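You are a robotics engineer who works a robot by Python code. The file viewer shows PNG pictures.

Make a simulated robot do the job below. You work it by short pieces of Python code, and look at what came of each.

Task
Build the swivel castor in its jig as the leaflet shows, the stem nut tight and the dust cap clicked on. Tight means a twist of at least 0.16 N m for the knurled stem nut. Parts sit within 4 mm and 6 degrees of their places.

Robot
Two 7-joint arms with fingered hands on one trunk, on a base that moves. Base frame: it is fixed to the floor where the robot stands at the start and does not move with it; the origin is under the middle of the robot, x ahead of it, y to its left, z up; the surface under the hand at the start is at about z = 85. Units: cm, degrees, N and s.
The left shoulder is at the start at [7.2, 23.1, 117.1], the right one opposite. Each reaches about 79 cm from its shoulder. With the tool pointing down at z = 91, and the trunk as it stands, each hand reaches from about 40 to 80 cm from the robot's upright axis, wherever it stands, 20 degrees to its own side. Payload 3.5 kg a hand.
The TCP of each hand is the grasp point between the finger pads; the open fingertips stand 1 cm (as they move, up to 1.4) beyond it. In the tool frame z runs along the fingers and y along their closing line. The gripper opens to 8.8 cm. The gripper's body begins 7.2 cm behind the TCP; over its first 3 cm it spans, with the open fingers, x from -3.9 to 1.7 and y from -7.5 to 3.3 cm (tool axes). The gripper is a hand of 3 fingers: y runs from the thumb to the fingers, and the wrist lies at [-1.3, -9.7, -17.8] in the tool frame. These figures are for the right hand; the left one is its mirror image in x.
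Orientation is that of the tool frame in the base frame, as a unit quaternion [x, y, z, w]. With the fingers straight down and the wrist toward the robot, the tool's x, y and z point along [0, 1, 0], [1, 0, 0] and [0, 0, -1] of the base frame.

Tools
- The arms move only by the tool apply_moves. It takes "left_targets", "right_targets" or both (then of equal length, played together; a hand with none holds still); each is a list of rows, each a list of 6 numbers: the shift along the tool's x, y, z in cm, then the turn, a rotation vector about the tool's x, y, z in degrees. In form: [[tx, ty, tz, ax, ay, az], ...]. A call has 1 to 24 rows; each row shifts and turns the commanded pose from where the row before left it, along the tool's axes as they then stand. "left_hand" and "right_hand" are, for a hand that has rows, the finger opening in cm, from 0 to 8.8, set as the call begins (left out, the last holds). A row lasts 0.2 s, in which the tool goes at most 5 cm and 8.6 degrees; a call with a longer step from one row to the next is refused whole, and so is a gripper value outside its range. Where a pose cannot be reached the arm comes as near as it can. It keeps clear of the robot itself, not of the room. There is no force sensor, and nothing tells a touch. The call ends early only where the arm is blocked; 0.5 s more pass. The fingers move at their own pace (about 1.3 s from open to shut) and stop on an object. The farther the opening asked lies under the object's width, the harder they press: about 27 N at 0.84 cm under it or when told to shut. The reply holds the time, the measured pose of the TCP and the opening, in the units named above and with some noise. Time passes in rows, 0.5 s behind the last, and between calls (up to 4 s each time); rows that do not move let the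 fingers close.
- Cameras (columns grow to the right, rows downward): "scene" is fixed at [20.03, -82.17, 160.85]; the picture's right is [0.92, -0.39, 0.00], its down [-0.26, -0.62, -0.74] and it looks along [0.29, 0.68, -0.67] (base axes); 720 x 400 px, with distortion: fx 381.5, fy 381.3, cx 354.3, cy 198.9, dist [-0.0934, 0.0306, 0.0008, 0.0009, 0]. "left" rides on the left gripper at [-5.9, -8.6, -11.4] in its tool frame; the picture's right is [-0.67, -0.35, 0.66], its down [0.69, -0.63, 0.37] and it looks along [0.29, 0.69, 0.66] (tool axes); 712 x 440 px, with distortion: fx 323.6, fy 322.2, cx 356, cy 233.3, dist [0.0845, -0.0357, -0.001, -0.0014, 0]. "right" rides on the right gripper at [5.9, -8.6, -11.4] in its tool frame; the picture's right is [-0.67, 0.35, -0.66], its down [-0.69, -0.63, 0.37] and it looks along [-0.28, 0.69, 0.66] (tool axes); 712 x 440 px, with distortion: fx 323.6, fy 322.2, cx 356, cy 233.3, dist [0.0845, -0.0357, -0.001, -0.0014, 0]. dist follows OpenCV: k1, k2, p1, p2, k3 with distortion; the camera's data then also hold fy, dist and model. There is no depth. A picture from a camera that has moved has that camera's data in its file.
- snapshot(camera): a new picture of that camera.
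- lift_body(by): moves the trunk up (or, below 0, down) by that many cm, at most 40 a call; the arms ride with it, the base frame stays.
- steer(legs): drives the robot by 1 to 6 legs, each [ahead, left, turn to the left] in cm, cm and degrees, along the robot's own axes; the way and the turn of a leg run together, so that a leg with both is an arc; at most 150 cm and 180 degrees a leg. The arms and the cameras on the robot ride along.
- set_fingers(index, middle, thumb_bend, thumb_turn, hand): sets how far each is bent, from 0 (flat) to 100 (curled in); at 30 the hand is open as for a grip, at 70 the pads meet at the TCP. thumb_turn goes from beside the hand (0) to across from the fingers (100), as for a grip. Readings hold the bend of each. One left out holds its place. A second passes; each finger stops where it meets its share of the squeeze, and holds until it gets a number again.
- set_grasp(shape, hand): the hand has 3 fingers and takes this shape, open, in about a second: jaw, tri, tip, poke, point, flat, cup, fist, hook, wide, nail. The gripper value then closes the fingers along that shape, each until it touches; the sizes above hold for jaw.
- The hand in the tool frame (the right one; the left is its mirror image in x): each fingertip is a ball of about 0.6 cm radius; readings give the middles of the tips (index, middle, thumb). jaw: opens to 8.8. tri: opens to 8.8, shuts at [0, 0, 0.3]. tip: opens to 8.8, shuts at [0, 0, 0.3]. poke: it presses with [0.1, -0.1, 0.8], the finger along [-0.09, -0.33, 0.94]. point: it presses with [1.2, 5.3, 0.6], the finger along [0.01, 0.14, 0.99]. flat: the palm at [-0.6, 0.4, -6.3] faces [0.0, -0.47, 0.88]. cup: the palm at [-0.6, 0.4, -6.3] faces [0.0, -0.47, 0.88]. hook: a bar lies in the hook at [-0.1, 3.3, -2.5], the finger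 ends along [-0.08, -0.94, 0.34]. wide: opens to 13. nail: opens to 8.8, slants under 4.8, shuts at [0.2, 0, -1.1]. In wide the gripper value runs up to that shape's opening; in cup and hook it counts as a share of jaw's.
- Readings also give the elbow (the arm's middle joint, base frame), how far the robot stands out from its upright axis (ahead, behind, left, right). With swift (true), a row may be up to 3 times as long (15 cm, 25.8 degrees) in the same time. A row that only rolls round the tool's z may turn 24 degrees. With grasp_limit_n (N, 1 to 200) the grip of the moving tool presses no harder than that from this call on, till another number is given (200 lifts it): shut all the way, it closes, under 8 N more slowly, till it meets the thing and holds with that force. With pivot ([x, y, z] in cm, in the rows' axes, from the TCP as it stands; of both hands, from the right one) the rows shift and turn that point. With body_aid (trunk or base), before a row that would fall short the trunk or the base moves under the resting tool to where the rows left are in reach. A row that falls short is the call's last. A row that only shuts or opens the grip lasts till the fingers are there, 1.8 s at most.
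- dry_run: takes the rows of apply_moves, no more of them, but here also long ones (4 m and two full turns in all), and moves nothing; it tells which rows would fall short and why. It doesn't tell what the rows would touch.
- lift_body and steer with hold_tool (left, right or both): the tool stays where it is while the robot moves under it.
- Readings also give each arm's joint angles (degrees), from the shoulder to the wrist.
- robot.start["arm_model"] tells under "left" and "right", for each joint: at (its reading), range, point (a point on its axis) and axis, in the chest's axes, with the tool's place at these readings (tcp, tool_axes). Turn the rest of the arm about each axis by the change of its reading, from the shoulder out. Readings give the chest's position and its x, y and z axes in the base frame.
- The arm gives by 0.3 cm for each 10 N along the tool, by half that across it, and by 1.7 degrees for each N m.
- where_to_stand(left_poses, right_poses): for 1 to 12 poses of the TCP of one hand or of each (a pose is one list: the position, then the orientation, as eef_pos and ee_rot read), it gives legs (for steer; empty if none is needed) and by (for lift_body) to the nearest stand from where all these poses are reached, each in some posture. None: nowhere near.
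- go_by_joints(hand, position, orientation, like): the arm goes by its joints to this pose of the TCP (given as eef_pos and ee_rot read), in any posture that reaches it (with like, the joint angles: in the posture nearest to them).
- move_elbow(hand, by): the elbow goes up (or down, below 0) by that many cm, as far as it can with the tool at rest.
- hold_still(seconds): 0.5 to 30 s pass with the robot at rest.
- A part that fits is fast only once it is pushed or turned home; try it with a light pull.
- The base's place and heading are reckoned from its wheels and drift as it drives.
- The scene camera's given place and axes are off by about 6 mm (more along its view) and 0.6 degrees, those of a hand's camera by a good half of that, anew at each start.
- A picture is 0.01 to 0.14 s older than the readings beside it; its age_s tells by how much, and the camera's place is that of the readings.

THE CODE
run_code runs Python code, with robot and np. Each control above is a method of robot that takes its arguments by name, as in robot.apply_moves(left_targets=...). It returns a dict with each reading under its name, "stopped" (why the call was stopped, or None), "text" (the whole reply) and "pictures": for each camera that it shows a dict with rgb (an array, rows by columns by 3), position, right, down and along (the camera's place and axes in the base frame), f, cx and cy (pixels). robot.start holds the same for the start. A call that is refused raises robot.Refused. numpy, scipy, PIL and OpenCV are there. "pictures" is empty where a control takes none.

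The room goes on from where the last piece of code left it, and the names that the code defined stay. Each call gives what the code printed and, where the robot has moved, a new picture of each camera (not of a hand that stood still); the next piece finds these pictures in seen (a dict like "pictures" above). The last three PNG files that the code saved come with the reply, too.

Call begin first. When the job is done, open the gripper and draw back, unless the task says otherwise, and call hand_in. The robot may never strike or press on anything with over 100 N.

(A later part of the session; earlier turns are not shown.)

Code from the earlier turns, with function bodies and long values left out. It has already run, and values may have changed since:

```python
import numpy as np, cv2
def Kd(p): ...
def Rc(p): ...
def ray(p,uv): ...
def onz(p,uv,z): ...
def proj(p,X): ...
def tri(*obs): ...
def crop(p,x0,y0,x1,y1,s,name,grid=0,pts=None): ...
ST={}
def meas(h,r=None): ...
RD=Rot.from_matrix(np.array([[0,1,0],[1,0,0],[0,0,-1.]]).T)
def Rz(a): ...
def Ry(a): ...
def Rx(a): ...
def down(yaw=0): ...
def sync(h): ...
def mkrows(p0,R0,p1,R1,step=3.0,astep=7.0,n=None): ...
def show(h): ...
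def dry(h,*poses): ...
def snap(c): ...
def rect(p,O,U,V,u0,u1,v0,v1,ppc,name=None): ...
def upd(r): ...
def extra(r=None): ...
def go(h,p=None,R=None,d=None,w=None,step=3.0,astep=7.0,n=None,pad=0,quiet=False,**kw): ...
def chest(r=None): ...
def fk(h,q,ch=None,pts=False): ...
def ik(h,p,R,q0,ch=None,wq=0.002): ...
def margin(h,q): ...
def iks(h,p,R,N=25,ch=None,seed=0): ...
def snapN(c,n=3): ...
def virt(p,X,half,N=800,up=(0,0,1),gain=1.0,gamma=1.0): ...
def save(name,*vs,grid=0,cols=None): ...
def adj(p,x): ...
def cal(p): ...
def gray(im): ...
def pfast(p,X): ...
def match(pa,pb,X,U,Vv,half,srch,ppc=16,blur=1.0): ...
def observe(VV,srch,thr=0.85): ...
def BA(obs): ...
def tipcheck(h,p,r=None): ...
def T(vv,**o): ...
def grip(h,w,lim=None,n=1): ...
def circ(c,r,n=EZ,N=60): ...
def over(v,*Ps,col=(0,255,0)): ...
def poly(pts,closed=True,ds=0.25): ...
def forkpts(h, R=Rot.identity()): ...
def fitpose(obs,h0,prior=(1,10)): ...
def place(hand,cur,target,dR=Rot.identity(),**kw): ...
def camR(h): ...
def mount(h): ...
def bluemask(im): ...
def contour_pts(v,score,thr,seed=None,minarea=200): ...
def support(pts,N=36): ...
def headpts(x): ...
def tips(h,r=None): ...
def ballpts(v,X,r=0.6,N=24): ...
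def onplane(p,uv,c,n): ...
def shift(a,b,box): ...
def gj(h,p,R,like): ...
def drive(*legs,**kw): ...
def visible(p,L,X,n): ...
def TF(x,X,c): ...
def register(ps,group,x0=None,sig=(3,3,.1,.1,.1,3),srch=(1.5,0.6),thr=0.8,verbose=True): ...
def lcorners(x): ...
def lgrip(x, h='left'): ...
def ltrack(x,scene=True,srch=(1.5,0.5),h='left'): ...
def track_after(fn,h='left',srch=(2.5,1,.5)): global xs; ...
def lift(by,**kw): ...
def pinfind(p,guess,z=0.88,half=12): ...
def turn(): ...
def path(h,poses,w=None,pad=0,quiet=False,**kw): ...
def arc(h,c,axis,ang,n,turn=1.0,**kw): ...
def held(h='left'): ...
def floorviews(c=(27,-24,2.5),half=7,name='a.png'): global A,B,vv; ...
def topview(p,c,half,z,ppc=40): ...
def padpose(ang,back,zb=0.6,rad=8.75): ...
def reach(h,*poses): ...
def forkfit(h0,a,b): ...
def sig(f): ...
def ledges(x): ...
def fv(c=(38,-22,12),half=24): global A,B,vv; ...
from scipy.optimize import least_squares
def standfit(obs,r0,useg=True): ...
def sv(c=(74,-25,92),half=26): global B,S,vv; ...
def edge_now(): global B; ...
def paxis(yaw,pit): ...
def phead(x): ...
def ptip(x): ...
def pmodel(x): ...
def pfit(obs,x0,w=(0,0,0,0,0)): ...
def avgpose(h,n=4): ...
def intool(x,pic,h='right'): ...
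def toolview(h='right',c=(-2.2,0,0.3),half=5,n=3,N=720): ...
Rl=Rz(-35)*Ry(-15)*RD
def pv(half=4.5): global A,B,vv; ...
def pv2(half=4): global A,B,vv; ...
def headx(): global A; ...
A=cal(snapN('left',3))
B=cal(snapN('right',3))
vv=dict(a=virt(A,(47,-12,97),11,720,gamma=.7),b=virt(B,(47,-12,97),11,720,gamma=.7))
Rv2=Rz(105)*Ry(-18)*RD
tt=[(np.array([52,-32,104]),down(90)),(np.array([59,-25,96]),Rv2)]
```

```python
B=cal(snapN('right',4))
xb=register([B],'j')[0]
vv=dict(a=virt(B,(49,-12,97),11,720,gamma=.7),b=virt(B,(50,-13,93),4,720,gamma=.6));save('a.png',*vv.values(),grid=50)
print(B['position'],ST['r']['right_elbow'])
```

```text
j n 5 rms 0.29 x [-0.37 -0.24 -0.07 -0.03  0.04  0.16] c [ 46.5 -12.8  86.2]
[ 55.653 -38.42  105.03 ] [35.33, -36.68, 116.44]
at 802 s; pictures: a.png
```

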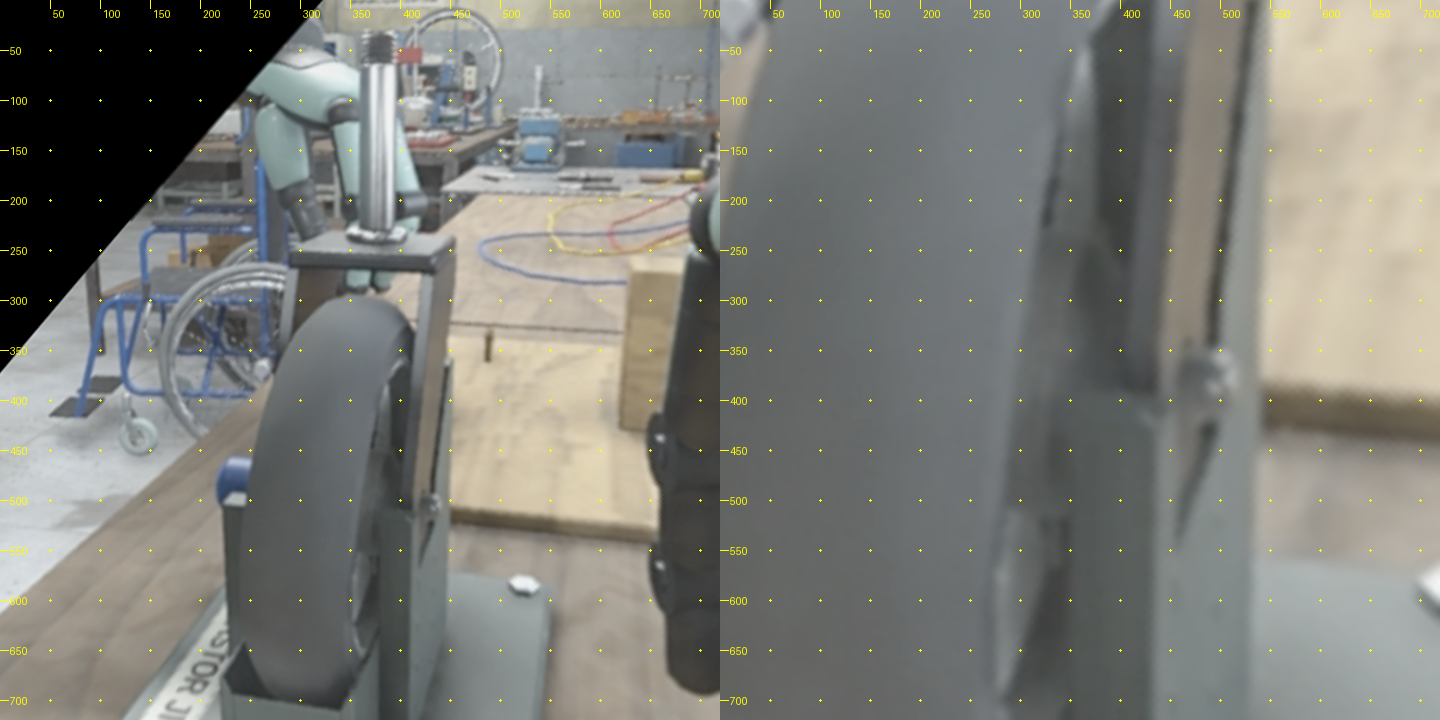

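```python
def onplane(v,uv,k,val):
    d=np.array(ray(v,uv));d=d if d.ndim==1 else d[1]
    o=np.array(v['position']);return o+d*(val-o[k])/d[k]
print(ray(vv['a'],(377,38)))
for uv in [(377,36),(377,235)]:
    print(onplane(vv['a'],uv,1,-9.49)-xb[:3])
print('pin tip',onplane(vv['b'],(512,382),1,-13.07)-xb[:3])
print('crown',onplane(vv['a'],(289,255),1,-11.6)-xb[:3],onplane(vv['a'],(440,258),1,-11.6)-xb[:3])
```

```text
[-0.227  0.973  0.047]
[ 49.264  -9.248 106.554]
[ 49.296  -9.248 100.527]
pin tip [ 52.089 -12.828  93.013]
crown [ 47.024 -11.358 100.143] [ 51.691 -11.358 100.254]
at 802 s; pictures: none, as the robot has not moved
```

```python
go('right',(52,-28,100),down(90))
drive([6.5,0,0])
tl=(np.array([47,2,97.5]),Rl)
if reach('left',tl): go('left',*tl)
upd(robot.set_grasp(shape='poke',hand='right'))
Rk2=Ry(24)*down(90)
A=cal(snapN('left',3));B=cal(snapN('right',3));xo=register([A,B],'j')[0]
tipP=np.array([52.1,-12.85,92.92])+xo[:3]*[1,1,0]
bc=np.array([0.22,0.05,0.28])
tt=[(tipP+[4,-6,4],Rk2),(tipP+[1.5,0,0]-Rk2.apply(bc),Rk2)]
assert reach('right',*tt,(tt[1][0]-[1.5,0,0],Rk2))
for t in tt: go('right',*t,step=1.5)
print(tips('right'),tipP)
A=cal(snapN('left',3));B=cal(snapN('right',3))
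vv=dict(a=virt(A,(49,-12,97),10,720,gamma=.7),b=virt(B,(51,-13,93),5,720,gamma=.6));save('a.png',*vv.values(),grid=50)
```

```text
right t 803.4 pos [ 51.9  -28.03  99.99] err [-0.1  -0.03 -0.01] rerr [ 0.2 -0.3 -0.1] w 0.33 J [50.7, 53.3, -35.3, 84.1, 128.6, -96.3, -29.8]
base [8.68, -6.58, 0.9]
left t 806.0 pos [46.72  1.81 97.51] err [-0.28 -0.19  0.01] rerr [ 0.1 -0.4  0.3] w 0.59 J [44.3, 56.3, -61.0, 136.4, 39.2, -71.5, 77.3]
j n 12 rms 1.11 x [-0.09 -0.12 -0.1   0.03  0.06 -0.34] c [ 46.5 -12.8  86.2]
right t 810.0 pos [ 55.92 -19.04  97.03] err [-0.09 -0.07  0.11] rerr [-0.1  0.1  0.1] w 0.0 J [60.8, 38.6, -48.4, 66.2, 142.0, -106.3, -15.4]
right t 811.4 pos [ 53.79 -12.86  93.3 ] err [-0.03  0.16  0.21] rerr [-0.2  0.1  0. ] w 0.0 J [58.1, 31.8, -50.1, 68.6, 132.8, -97.9, -14.9]
[[ 53.467 -12.801  93.116]
 [ 56.111 -13.046  96.502]
 [ 54.749 -13.087  96.542]] [ 52.006 -12.972  92.92 ]
at 811 s; pictures: scene, right, left, a.png
```

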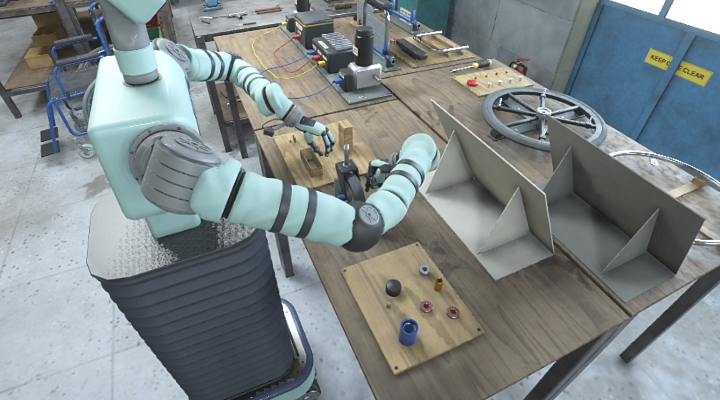

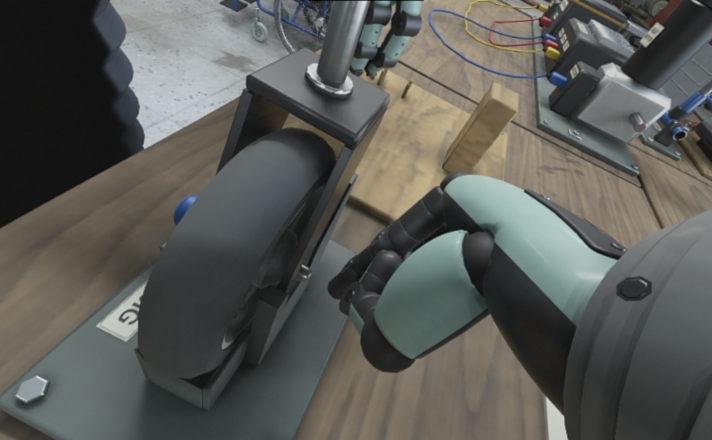

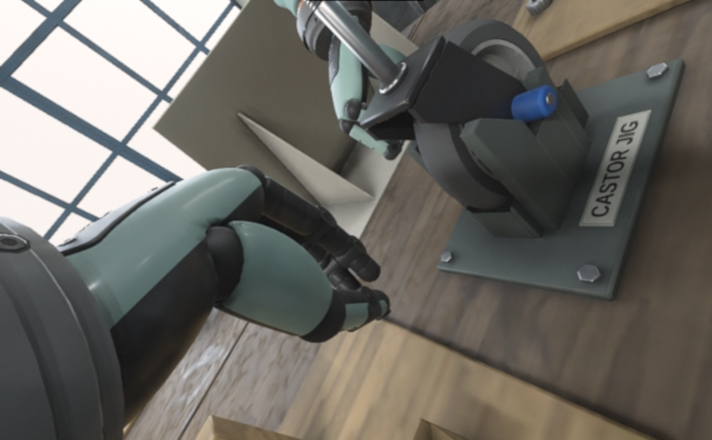

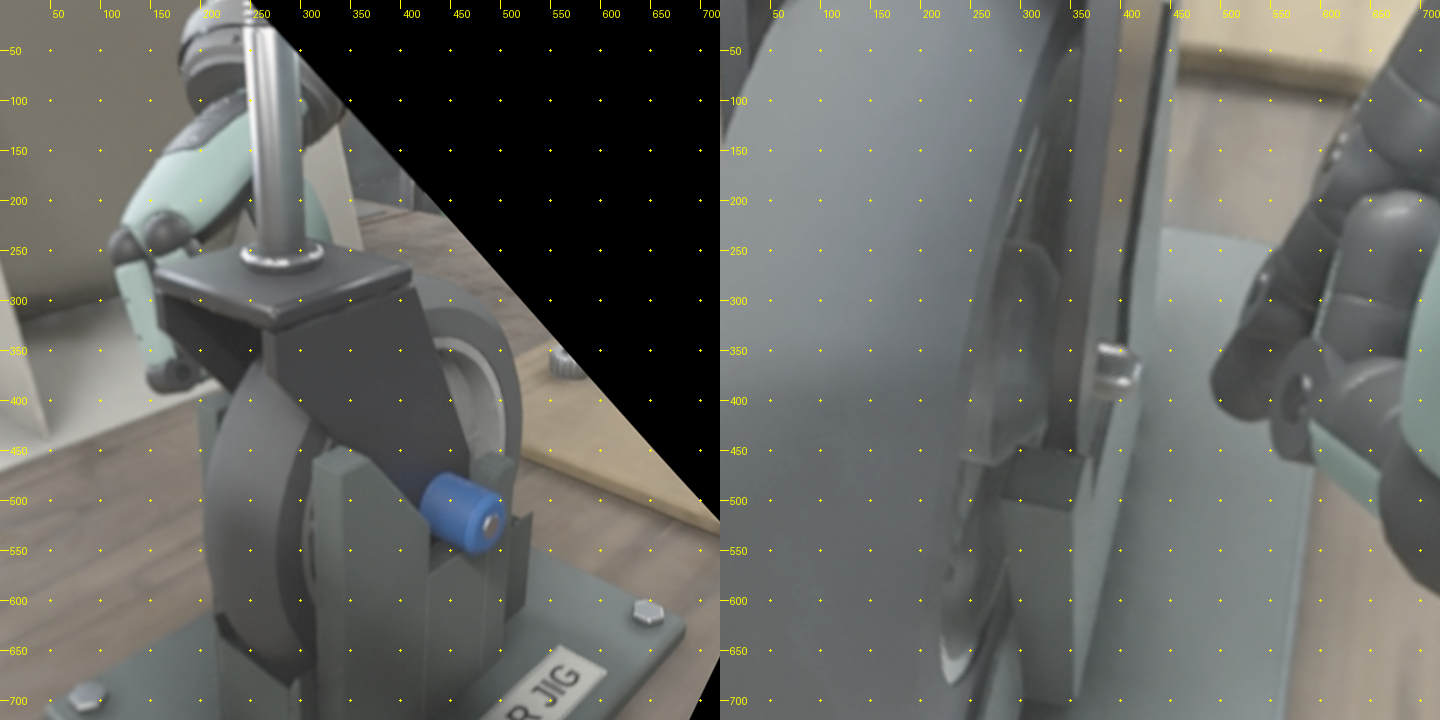

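```python
def trk(c,half=1.6,N=160):
    return cv2.cvtColor(np.ascontiguousarray(virt(Afix|{'rgb':snapN('left',2)['rgb']},c,half,N)['rgb']).astype(np.uint8),cv2.COLOR_RGB2GRAY).astype(np.float32)
Afix=cal(snapN('left',2))
cs={'head':(45.6,-13,92.95),'collar':(49.2,-9.4,100.7)}
ref={k:trk(c) for k,c in cs.items()}
def shifts():
    o={}
    for k,c in cs.items():
        im=trk(c);t=ref[k][40:120,40:120]
        r=cv2.matchTemplate(im,t,cv2.TM_CCOEFF_NORMED);v,u=np.unravel_index(r.argmax(),r.shape)
        vw=virt(Afix,c,1.6,160);g=(pfast(vw,np.array([c])+[[0.1,0,0]])-pfast(vw,np.array([c],float)))[0]/0.1
        o[k]=round(float(np.array([u-40,v-40])@g/(g@g)),2)
    return o
go('right',d=[-0.6,-0.17,-0.12],step=0.3);print(shifts())
for i in range(6):
    go('right',d=[-0.15,0,0],step=0.15);s=shifts();print(s)
    if s['head']<-0.22: break
A=cal(snapN('left',3));B=cal(snapN('right',3))
vv=dict(a=virt(A,(49,-12,97),10,720,gamma=.7),b=virt(B,(51,-13,93),5,720,gamma=.6));save('a.png',*vv.values(),grid=50)
```

```text
right t 812.3 pos [ 53.06 -13.18  93.01] err [-0.16  0.01  0.04] rerr [-0.1  0.1  0.1] w 0.0 J [57.0, 32.8, -50.0, 71.0, 132.3, -97.2, -14.3]
{'head': 0.02, 'collar': 0.05}
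right t 813.0 pos [ 52.86 -13.17  92.96] err [-0.21  0.02 -0.01] rerr [-0.1  0.1  0.1] w 0.0 J [56.8, 33.0, -50.0, 71.5, 132.2, -97.1, -14.2]
{'head': 0.01, 'collar': 0.05}
right t 813.4 pos [ 52.79 -13.26  93.22] err [-0.13 -0.07  0.25] rerr [-0.2  0.1  0. ] w 0.0 J [56.7, 33.2, -50.1, 71.9, 132.2, -97.0, -14.0]
{'head': 0.0, 'collar': 0.03}
right t 814.0 pos [ 52.6 -13.3  93.2] err [-0.17 -0.11  0.23] rerr [-0.2  0.   0. ] w 0.0 J [56.4, 33.5, -50.0, 72.8, 132.0, -96.7, -13.7]
{'head': -0.12, 'collar': -0.07}
right t 814.5 pos [ 52.54 -13.17  93.21] err [-0.08  0.02  0.24] rerr [-0.2  0.   0. ] w 0.0 J [56.3, 33.6, -50.1, 73.1, 131.9, -96.6, -13.6]
{'head': -0.17, 'collar': -0.07}
right t 815.1 pos [ 52.32 -13.33  93.18] err [-0.15 -0.14  0.21] rerr [-0.2  0.1  0.2] w 0.0 J [56.1, 33.8, -50.1, 73.6, 131.8, -96.4, -13.4]
{'head': -0.38, 'collar': -0.05}
at 815 s; pictures: scene, right, a.png
```

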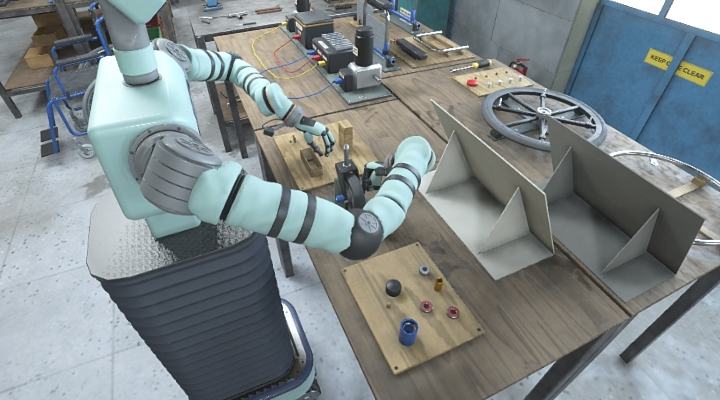

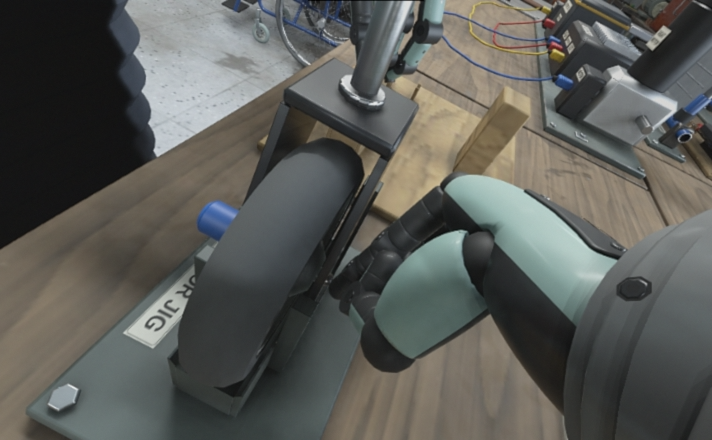

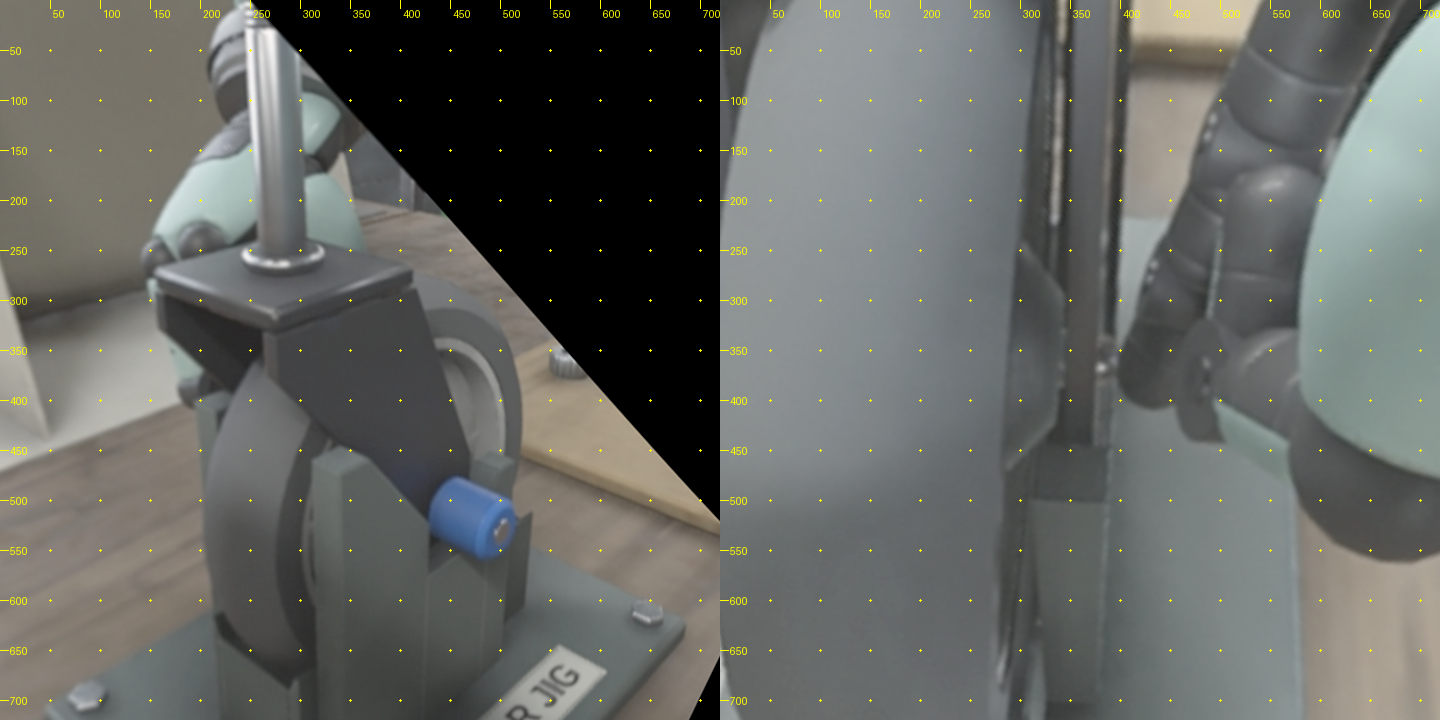

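```python
go('right',d=[0.9,0,0],step=0.5,quiet=True)
go('right',d=[0,0.95,1.8],step=1.0);print(np.round(tips('right')[0],2))
go('right',d=[-0.9,0,0],step=0.3);print(np.round(tips('right')[0],2),shifts())
for i in range(8):
    go('right',d=[-0.12,0,0],step=0.15);s=shifts();print(s)
    if s['collar']<-0.33: break
A=cal(snapN('left',3));B=cal(snapN('right',3))
vv=dict(a=virt(A,(49,-12,97),10,720,gamma=.7),b=virt(B,(49,-13,95),6,720,gamma=.6));save('a.png',*vv.values(),grid=50)
```

```text
right t 817.4 pos [ 53.33 -12.23  94.97] err [-0.04  0.01  0.2 ] rerr [-0.2  0.1  0.2] w 0.0 J [59.1, 32.7, -50.2, 71.8, 133.3, -97.7, -11.8]
[ 53.13 -12.24  94.89]
right t 818.3 pos [ 52.31 -12.29  94.95] err [-0.16 -0.05  0.18] rerr [-0.2  0.   0. ] w 0.0 J [57.9, 33.9, -50.2, 75.3, 132.6, -96.5, -10.5]
[ 52.09 -12.5   94.83] {'head': -0.36, 'collar': -0.05}
right t 818.8 pos [ 52.23 -12.19  94.89] err [-0.12  0.05  0.12] rerr [-0.2  0.1  0.2] w 0.0 J [57.8, 33.9, -50.3, 75.5, 132.5, -96.5, -10.4]
{'head': -0.39, 'collar': -0.05}
right t 819.2 pos [ 52.22 -12.22  94.93] err [-0.01  0.02  0.16] rerr [-0.2  0.1  0.2] w 0.0 J [57.8, 34.0, -50.2, 75.6, 132.6, -96.5, -10.4]
{'head': -0.39, 'collar': -0.05}
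right t 819.7 pos [ 52.05 -12.16  94.93] err [-0.06  0.08  0.16] rerr [-0.2  0.1  0.2] w 0.0 J [57.5, 34.2, -50.2, 76.3, 132.4, -96.3, -10.2]
{'head': -0.41, 'collar': -0.07}
right t 820.1 pos [ 51.75 -12.23  94.92] err [-0.24  0.01  0.15] rerr [-0.2  0.1  0.2] w 0.0 J [57.5, 34.3, -50.3, 76.6, 132.3, -96.2, -10.1]
{'head': -0.5, 'collar': -0.17}
right t 820.8 pos [ 51.89 -12.17  94.88] err [0.02 0.07 0.11] rerr [-0.2  0.1  0.2] w 0.0 J [57.3, 34.5, -50.3, 77.0, 132.3, -96.1, -10.0]
{'head': -0.6, 'collar': -0.29}
right t 821.4 pos [ 51.64 -12.42  94.94] err [-0.11 -0.18  0.17] rerr [-0.2  0.1  0.2] w 0.0 J [57.1, 34.7, -50.3, 77.6, 132.1, -95.9, -9.7]
{'head': -0.75, 'collar': -0.45}
at 821 s; pictures: scene, right, a.png
```

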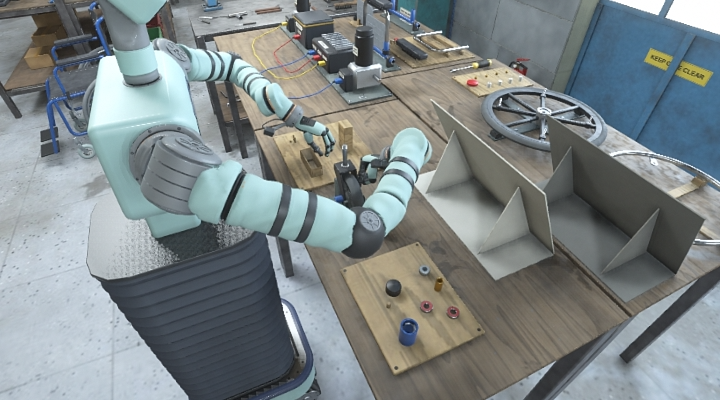

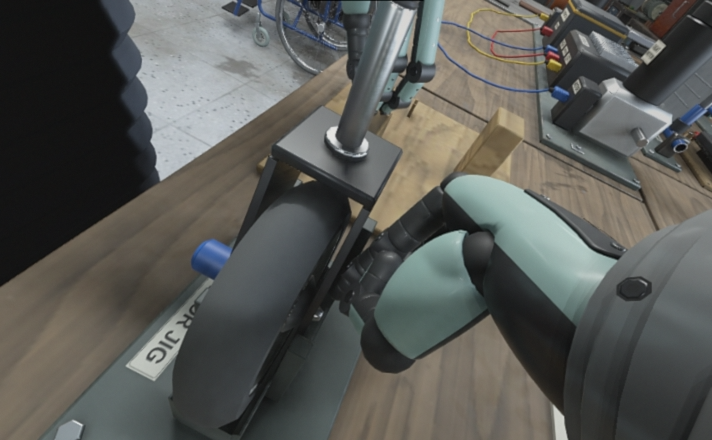

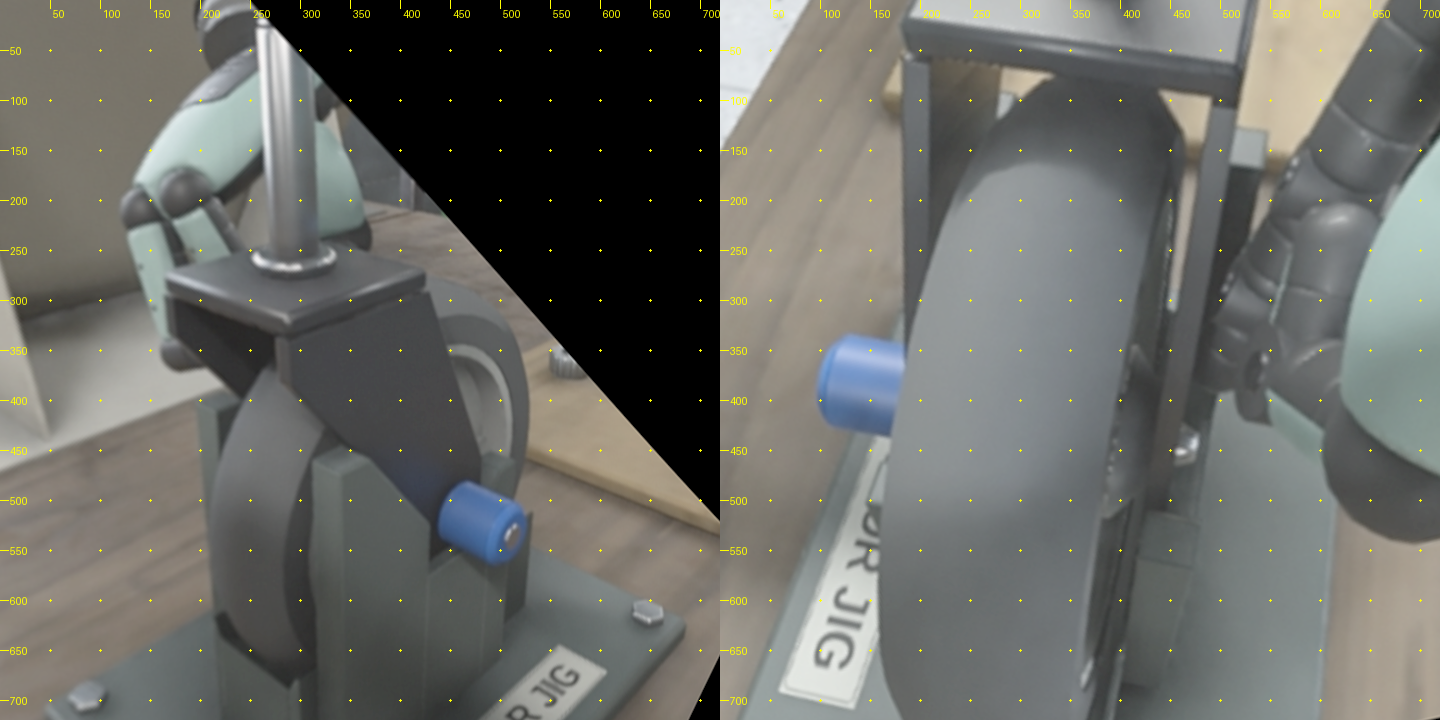

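```python
go('right',d=[2,0,0.5],step=1.0,quiet=True);print(shifts())
Rk3=Ry(-26)*down(90)
hx=np.array([44.35,-13.0,92.92])+[xo[0]+0.33,0,0]
tt=[(np.array([56,-24,98]),Rk2),(np.array([48,-27,98]),down(90)),(np.array([41,-24,97]),Rk3),(np.array([41.5,-13,94]),Rk3),(hx-[1.3,0,0]-Rk3.apply(bc),Rk3)]
assert reach('right',*tt)
for t in tt: go('right',*t,step=2.5,quiet=True)
show('right');print(np.round(tips('right')[0],2),hx,shifts())
A=cal(snapN('left',3));B=cal(snapN('right',3))
vv=dict(a=virt(A,(45,-13,93),5,720,gamma=.7),b=virt(B,(45,-13,93),5,720,gamma=.6));save('a.png',*vv.values(),grid=50)
```

```text
{'head': -0.73, 'collar': -0.45}
right t 829.1 pos [ 43.21 -13.04  93.3 ] err [-0.15  0.01  0.03] rerr [-0.1  0.3  0.3] w 0.0 J [23.0, 39.7, -40.3, 132.3, 64.3, -80.5, -8.7]
[ 43.15 -13.03  93.03] [ 44.586 -13.     92.92 ] {'head': -0.53, 'collar': -0.47}
at 829 s; pictures: scene, right, a.png
```

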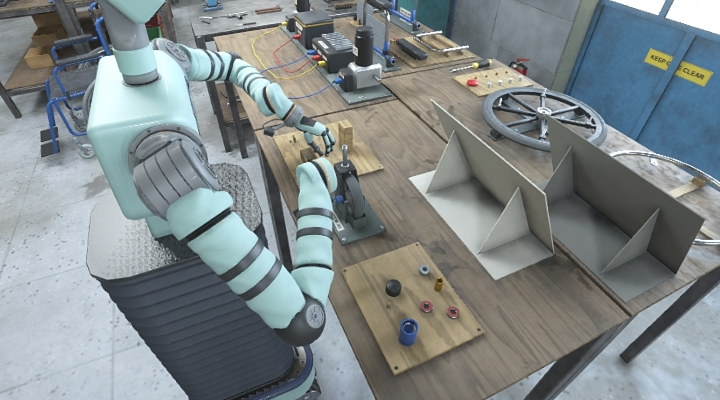

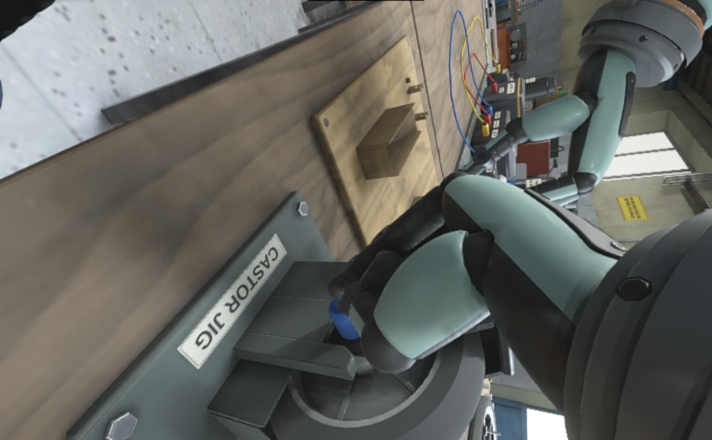

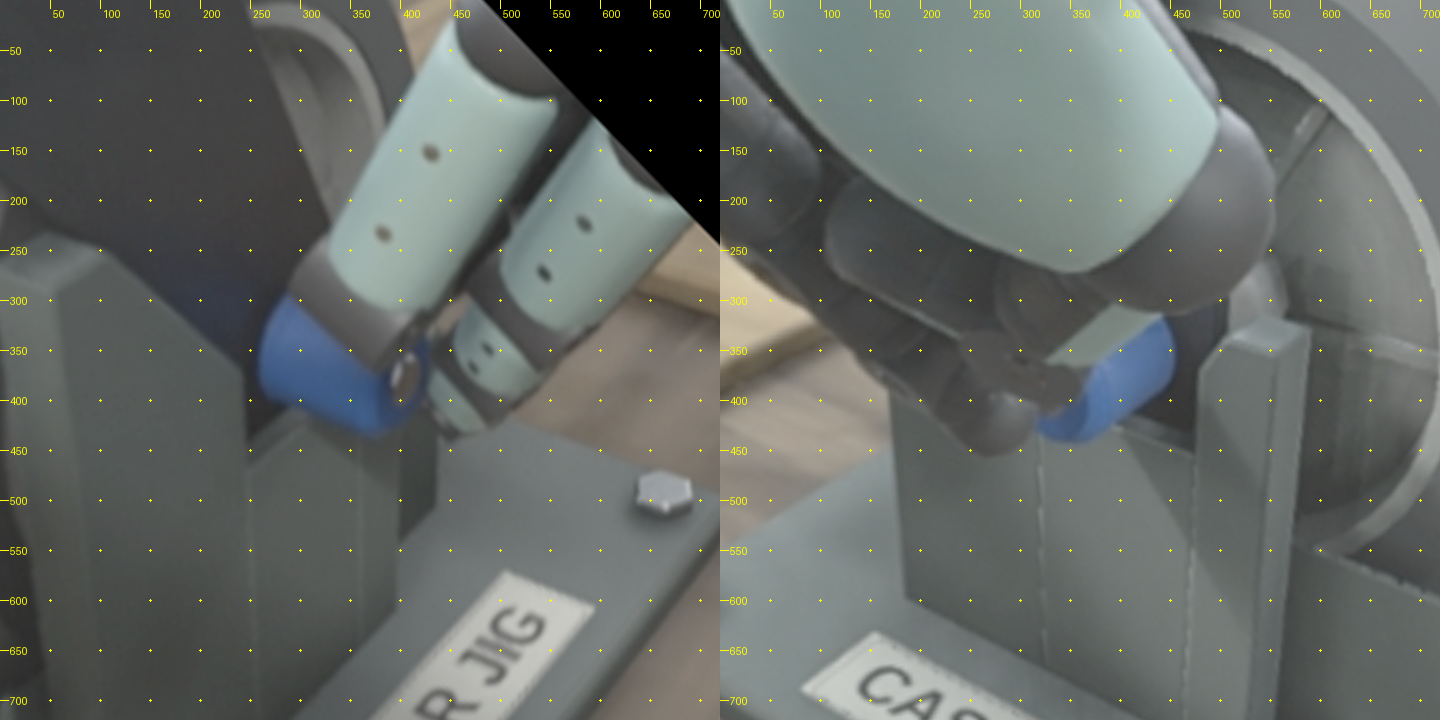

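```python
go('right',d=[0.6,0,-0.05],step=0.3);print(np.round(tips('right')[0],2),shifts())
for i in range(10):
    go('right',d=[0.1,0,0],step=0.15,quiet=True);s=shifts();print(np.round(tips('right')[0],2),s)
    if s['collar']>-0.37: break
go('right',d=[-3,0,0.5],step=1.0);print(shifts())
A=cal(snapN('left',3));B=cal(snapN('right',3))
vv=dict(a=virt(A,(46,-13,94),5,720,gamma=.7),b=virt(B,(46,-13,94),5,720,gamma=.6));save('a.png',*vv.values(),grid=50)
```

```text
right t 829.9 pos [ 43.8  -12.95  93.45] err [-0.16  0.1   0.23] rerr [-0.2  0.1  0.4] w 0.0 J [23.6, 39.6, -40.2, 131.3, 64.8, -80.1, -9.3]
[ 43.74 -12.94  93.18] {'head': -0.17, 'collar': -0.42}
[ 43.88 -13.13  93.09] {'head': -0.06, 'collar': -0.39}
[ 43.89 -13.1   93.05] {'head': 0.03, 'collar': -0.39}
[ 43.93 -13.27  93.24] {'head': 0.15, 'collar': -0.27}
right t 832.7 pos [ 41.06 -13.07  93.97] err [-0.2  -0.02  0.25] rerr [-0.2  0.2  0.2] w 0.0 J [21.4, 40.4, -41.4, 136.8, 62.5, -82.5, -5.1]
{'head': -0.26, 'collar': -0.2}
at 833 s; pictures: scene, right, a.png
```

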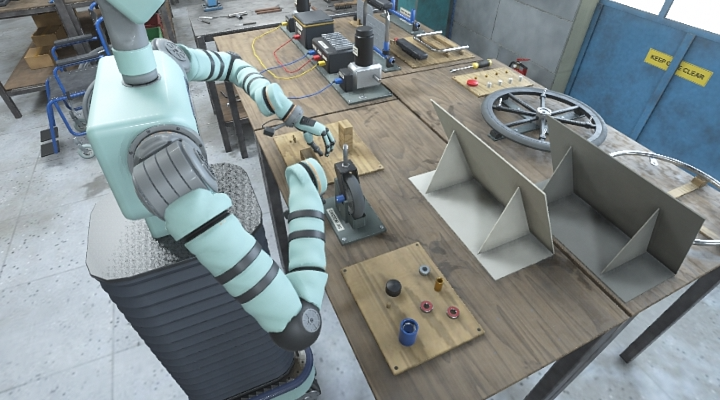

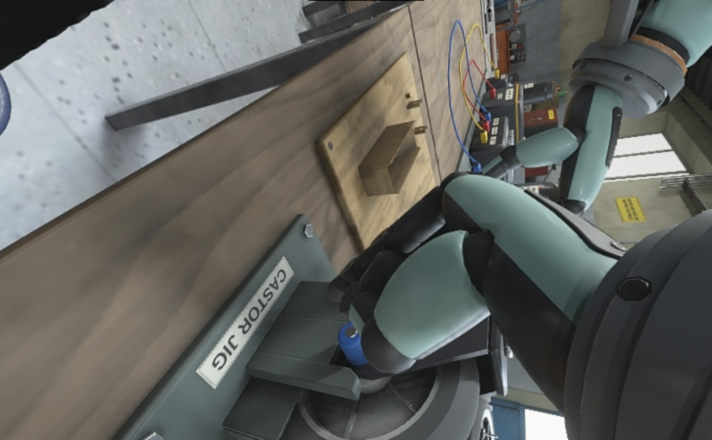

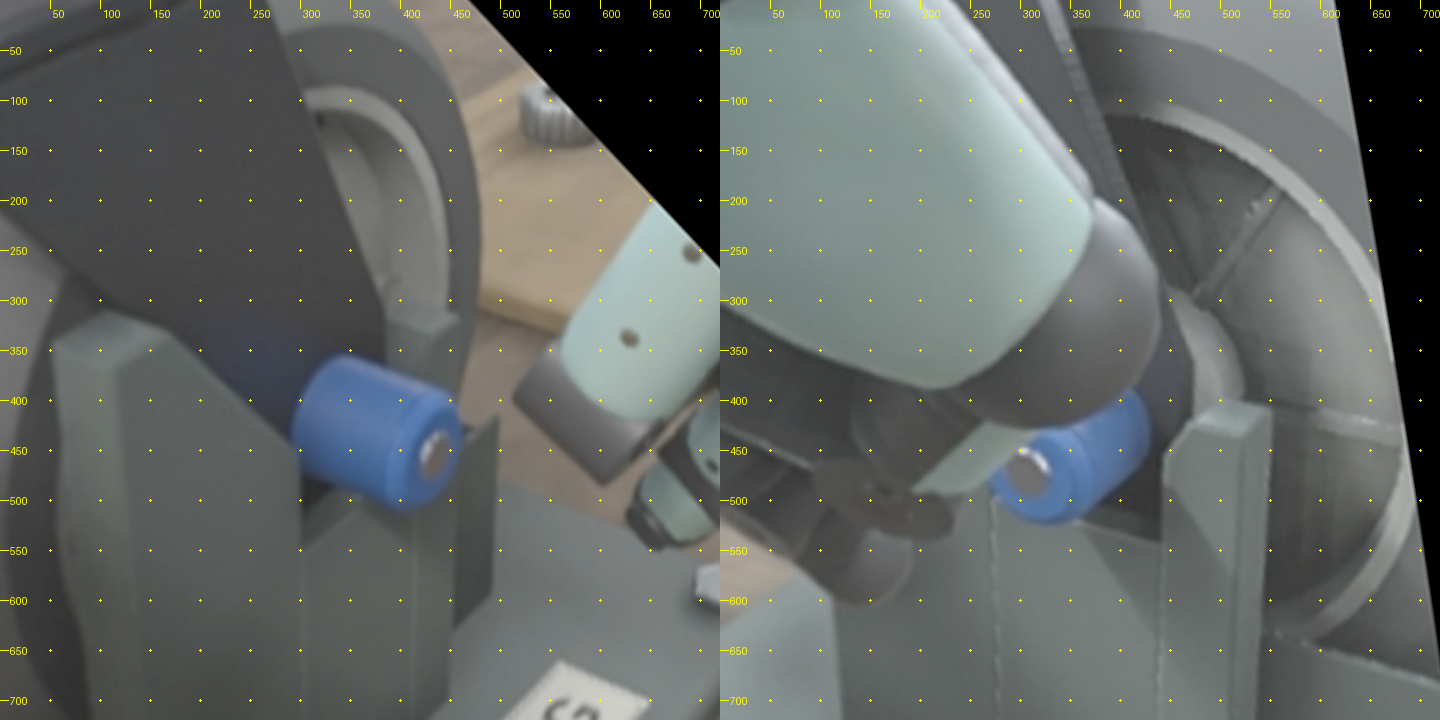

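```python
bx,by,_=ST['r']['robot x, y, heading']
for b,dz in [((9,-4),0),((13,-4),0),((13,-4),10)]:
    o=np.array([b[0]-bx,b[1]-by,dz])
    for x in (77.2,70.5):
        for th in (-30,-42):
            s=iks('right',np.array([x,-25.4,109])-o,Ry(th)*down(180),N=8)
            print(b,dz,x,th,[(int(m_),np.round(q).astype(int).tolist()) for m_,q,e in s[:1]])
```

```text
(9, -4) 0 77.2 -30 []
(9, -4) 0 77.2 -42 [(9, [96, 11, 83, 12, 78, 110, -38])]
(9, -4) 0 70.5 -30 [(40, [92, 38, -76, 44, -124, 122, -16])]
(9, -4) 0 70.5 -42 [(17, [79, 43, -52, 65, -146, 122, -6])]
(13, -4) 0 77.2 -30 []
(13, -4) 0 77.2 -42 [(14, [82, 37, -51, 53, -149, 121, -12])]
(13, -4) 0 70.5 -30 [(25, [83, 45, -60, 65, -139, 132, -11])]
(13, -4) 0 70.5 -42 [(20, [76, 49, -52, 80, -144, 123, 2])]
(13, -4) 10 77.2 -30 []
(13, -4) 10 77.2 -42 [(12, [90, -11, 97, 51, 73, 101, -54])]
(13, -4) 10 70.5 -30 [(18, [71, 39, -54, 63, -145, 123, -7])]
(13, -4) 10 70.5 -42 [(15, [64, 44, -50, 79, -149, 113, 5])]
at 833 s; pictures: none, as the robot has not moved
```

```python
def plan_turn(x0,y0,yaw0=180):
    P=[(np.array([x0,y0,109.]),Rz(yaw0)*Ry(32)*RD),(np.array([x0,y0,113.]),Rz(yaw0)*Ry(30)*RD),(np.array([x0-4,y0-5,121.]),Rz(yaw0)*Ry(28)*RD),(np.array([62,-34,128.]),Rz(yaw0-10)*Ry(26)*RD)]
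    for yw in np.arange(yaw0-30,-1,-15): P.append((np.array([62,-34,128.]),Rz(yw)*Ry(0+26*yw/170)*RD))
    P+=[(np.array([70,-25,120.]),down(0)),(np.array([73.5,-23.7,112.]),down(0)),(np.array([80.3,-23.7,109.]),Ry(8)*down(0))]
    return P
for b,dz in [((10,-6),4),((10,-14),4),((12,-14),4),((12,-20),4),((12,-14),10)]:
    o=np.array([b[0]-bx,b[1]-by,dz]);P=plan_turn(69,-18)
    best=None
    for q0 in ([80,45,-55,65,40,-122,-165],[70,20,-20,60,20,-125,-150],[90,50,-80,60,60,-120,-165]):
        q=np.array(q0,float);qs=[];es=[]
        for p,R in P:
            q,e=ik('right',p-o,R,q);qs.append(q);es.append(e)
        sc=(max(es),-min(margin('right',q) for q in qs))
        if best is None or (round(sc[0],1),sc[1])<(round(best[0][0],1),best[0][1]): best=(sc,qs,es)
    print(b,dz,np.round(best[0],1),np.round(best[2],1));print(np.round([best[1][i] for i in (0,3,6,9,12,-1)]).astype(int))
```

```text
(10, -6) 4 [ 2.5 -3. ] [0.  0.  0.  2.  2.5 2.4 1.9 0.8 0.  0.  0.  0.  0.  0.  0.  0.  0.  0. ]
[[  75   22  -35   55  116 -145  -85]
 [ 106   65  -81   76  161 -132  -86]
 [  92   61  -56   67  161 -138  -32]
 [  86   64  -47   69  150 -123   -1]
 [  82   76  -48   90  125  -97   36]
 [  87   23  -58   21   89  -75   37]]
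(10, -14) 4 [ 2.2 -3. ] [0.  0.  0.  1.9 2.2 1.8 1.1 0.  0.  0.  0.  0.  0.  0.  0.  0.  0.  0.6]
[[  84   11  -40   40  110 -134  -91]
 [ 105   56  -75   75  161 -132  -75]
 [  94   51  -53   65  161 -139  -22]
 [  91   59  -53   73  146 -114    4]
 [  91   69  -57   94  122  -93   46]
 [  93   12  -71   11   97  -70   40]]
(12, -14) 4 [ 2.3 -3. ] [0.  0.  0.  2.  2.3 2.  1.2 0.  0.  0.  0.  0.  0.  0.  0.  0.  0.  0. ]
[[  85   19  -55   52  122 -127  -86]
 [ 107   60  -78   82  161 -128  -75]
 [  94   55  -55   73  161 -134  -22]
 [  88   61  -49   80  146 -115    8]
 [  88   71  -53   99  122  -96   50]
 [  88   21  -65   33   89  -78   54]]
(12, -20) 4 [ 1.9 -3. ] [0.  0.  0.  1.8 1.9 1.4 0.5 0.  0.  0.  0.  0.  0.  0.  0.  0.  0.  0.4]
[[  92    7  -60   35  121 -121  -93]
 [ 106   51  -72   78  161 -130  -67]
 [  95   46  -53   69  161 -137  -15]
 [  92   54  -52   80  143 -111   13]
 [  93   63  -57   99  119  -96   58]
 [  95    7  -70   12   94  -72   47]]
(12, -14) 10 [ 0.2 -3. ] [0.  0.  0.  0.  0.2 0.  0.  0.  0.  0.  0.  0.  0.  0.  0.  0.  0.  0. ]
[[  75   13  -45   50  107 -127  -91]
 [  96   56  -70   81  161 -134  -71]
 [  94   57  -68   76  159 -120  -35]
 [  92   67  -70   86  144  -93   -6]
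 [  96   76  -76  105  116  -74   44]
 [  86   18  -76   27   94  -67   50]]
at 833 s; pictures: none, as the robot has not moved
```

```python
S=cal(snapN('scene',2))
for uv,zs in [((293,370),(20,25,30)),((262,225),(85,90,95,100)),((484,103),(88,92))]:
    print(uv,[np.round(onz(S,uv,z),1).tolist() for z in zs])
def plan_turn(c,x0=77.2,y0=-25.4,lean=40):
    c=np.array(c,float)
    P=[(np.array([x0,y0,109.]),Rz(180)*Ry(lean)*RD),(np.array([x0-3,y0,113.]),Rz(180)*Ry(lean-4)*RD),(c,Rz(175)*Ry(30)*RD)]
    for yw in np.arange(165,-1,-15): P.append((c,Rz(yw)*Ry(30*yw/175)*RD))
    P+=[(np.array([73.5,-23.7,118.]),down(0)),(np.array([73.5,-23.7,112.]),down(0)),(np.array([80.3,-23.7,109.]),Ry(5)*down(0))]
    return P
for b,dz in [((11,-8),4),((11,-8),10),((13,-10),4),((13,-10),10),((13,-16),7)]:
  for c in [(70,-34,121),(66,-38,121)]:
    o=np.array([b[0]-bx,b[1]-by,dz]);P=plan_turn(c)
    q=np.array([75,22,-35,55,116,-140,-85.]);qs=[];es=[]
    for p,R in P:
        q,e=ik('right',p-o,R,q);qs.append(q);es.append(e)
    print(b,dz,c,np.round(es,1),[int(margin('right',q)) for q in qs])
```

```text
(293, 370) [[22.8, -18.5, 20.0], [22.7, -20.8, 25.0], [22.6, -23.0, 30.0]]
(262, 225) [[25.4, -6.2, 85.0], [25.1, -11.2, 90.0], [24.7, -16.2, 95.0], [24.4, -21.2, 100.0]]
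(484, 103) [[120.4, 21.2, 88.0], [114.9, 15.5, 92.0]]
(11, -8) 4 (70, -34, 121) [0. 0. 0. 0. 0. 0. 0. 0. 0. 0. 0. 0. 0. 0. 0. 0. 0. 0.] [29, 30, 15, 13, 10, 8, 8, 9, 11, 16, 22, 30, 41, 52, 54, 61, 59, 39]
(11, -8) 4 (66, -38, 121) [0. 0. 0. 0. 0. 0. 0. 0. 0. 0. 0. 0. 0. 0. 0. 0. 0. 0.] [29, 30, 10, 8, 6, 4, 4, 5, 8, 13, 19, 27, 38, 50, 45, 59, 58, 39]
(11, -8) 10 (70, -34, 121) [0. 0. 0. 0. 0. 0. 0. 0. 0. 0. 0. 0. 0. 0. 0. 0. 0. 0.] [24, 40, 25, 23, 20, 18, 18, 18, 20, 24, 30, 39, 49, 57, 52, 63, 65, 34]
(11, -8) 10 (66, -38, 121) [0. 0. 0. 0. 0. 0. 0. 0. 0. 0. 0. 0. 0. 0. 0. 0. 0. 0.] [24, 40, 21, 19, 16, 14, 13, 14, 17, 21, 27, 35, 47, 48, 42, 63, 64, 34]
(13, -10) 4 (70, -34, 121) [0. 0. 0. 0. 0. 0. 0. 0. 0. 0. 0. 0. 0. 0. 0. 0. 0. 0.] [38, 26, 12, 10, 8, 7, 7, 9, 13, 18, 25, 33, 43, 53, 48, 59, 58, 50]
(13, -10) 4 (66, -38, 121) [0. 0. 0. 0. 0. 0. 0. 0. 0. 0. 0. 0. 0. 0. 0. 0. 0. 0.] [38, 26, 8, 7, 5, 5, 5, 7, 11, 16, 22, 31, 42, 43, 38, 59, 58, 50]
(13, -10) 10 (70, -34, 121) [0. 0. 0. 0. 0. 0. 0. 0. 0. 0. 0. 0. 0. 0. 0. 0. 0. 0.] [40, 35, 23, 21, 19, 18, 17, 19, 22, 27, 33, 42, 53, 50, 46, 58, 59, 47]
(13, -10) 10 (66, -38, 121) [0. 0. 0. 0. 0. 0. 0. 0. 0. 0. 0. 0. 0. 0. 0. 0. 0. 0.] [40, 35, 19, 18, 16, 15, 15, 16, 19, 24, 30, 39, 47, 41, 36, 58, 59, 47]
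(13, -16) 7 (70, -34, 121) [0. 0. 0. 0. 0. 0. 0. 0. 0. 0. 0. 0. 0. 0. 0. 0. 0. 0.] [32, 34, 18, 17, 15, 14, 14, 16, 20, 25, 32, 41, 52, 51, 47, 63, 62, 41]
(13, -16) 7 (66, -38, 121) [0. 0. 0. 0. 0. 0. 0. 0. 0. 0. 0. 0. 0. 0. 0. 0. 0. 0.] [32, 34, 15, 13, 12, 11, 12, 14, 18, 23, 30, 40, 45, 40, 36, 63, 62, 41]
at 833 s; pictures: none, as the robot has not moved
```

```python
go('right',(42,-26,102),down(80))
upd(robot.set_grasp(shape='jaw',hand='right'))
tl=(np.array([50,18,108]),Rz(-20)*RD)
if reach('left',tl): go('left',*tl)
go('right',(50,-34,110),down(70))
lift(9)
bx,by,hd=ST['r']['robot x, y, heading']
drive([12-bx,-9-by,0])
t=(np.array([60,-34,116]),down(40))
if reach('right',t): go('right',*t)
A=cal(snapN('left',3));B=cal(snapN('right',3));S=cal(snapN('scene',2))
xs1=np.array([0,0,0,0,0,180.]);C=lcorners(xs1);xs1[:2]=np.array([76.0,-25.4])-((C['TL']+C['TR'])/2)[:2]
vv=dict(a=virt(A,(78,-22,100),28,720),b=virt(B,(78,-25,100),28,720))
save('a.png',*[over(v,ledges(xs1)) for v in vv.values()],grid=50)
```

```text
right t 834.6 pos [ 41.96 -26.05 102.17] err [-0.04 -0.05  0.17] rerr [-0.2  0.   0. ] w 0.0 J [26.1, 68.6, -20.8, 130.6, 116.2, -82.9, -1.9]
left t 837.7 pos [ 49.53  17.77 108.01] err [-0.47 -0.23  0.01] rerr [-0.2 -0.3  0. ] w 0.59 J [58.6, 87.7, -51.1, 132.5, 87.5, -69.2, 65.6]
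right t 839.2 pos [ 50.02 -34.21 110.35] err [ 0.02 -0.21  0.35] rerr [0.1 0.1 0.2] w 8.8 J [35.8, 76.1, -15.9, 111.2, 133.0, -90.7, -5.1]
chest [5.56, -6.6, 132.57] [-40.0, 5.4]
base [11.43, -8.95, 1.0]
right t 843.9 pos [ 59.48 -33.84 116.22] err [-0.52  0.16  0.22] rerr [-0.2 -0.2 -0.2] w 8.8 J [47.5, 73.1, -37.8, 109.2, 102.7, -72.6, 24.8]
at 844 s; pictures: scene, right, left, a.png
```

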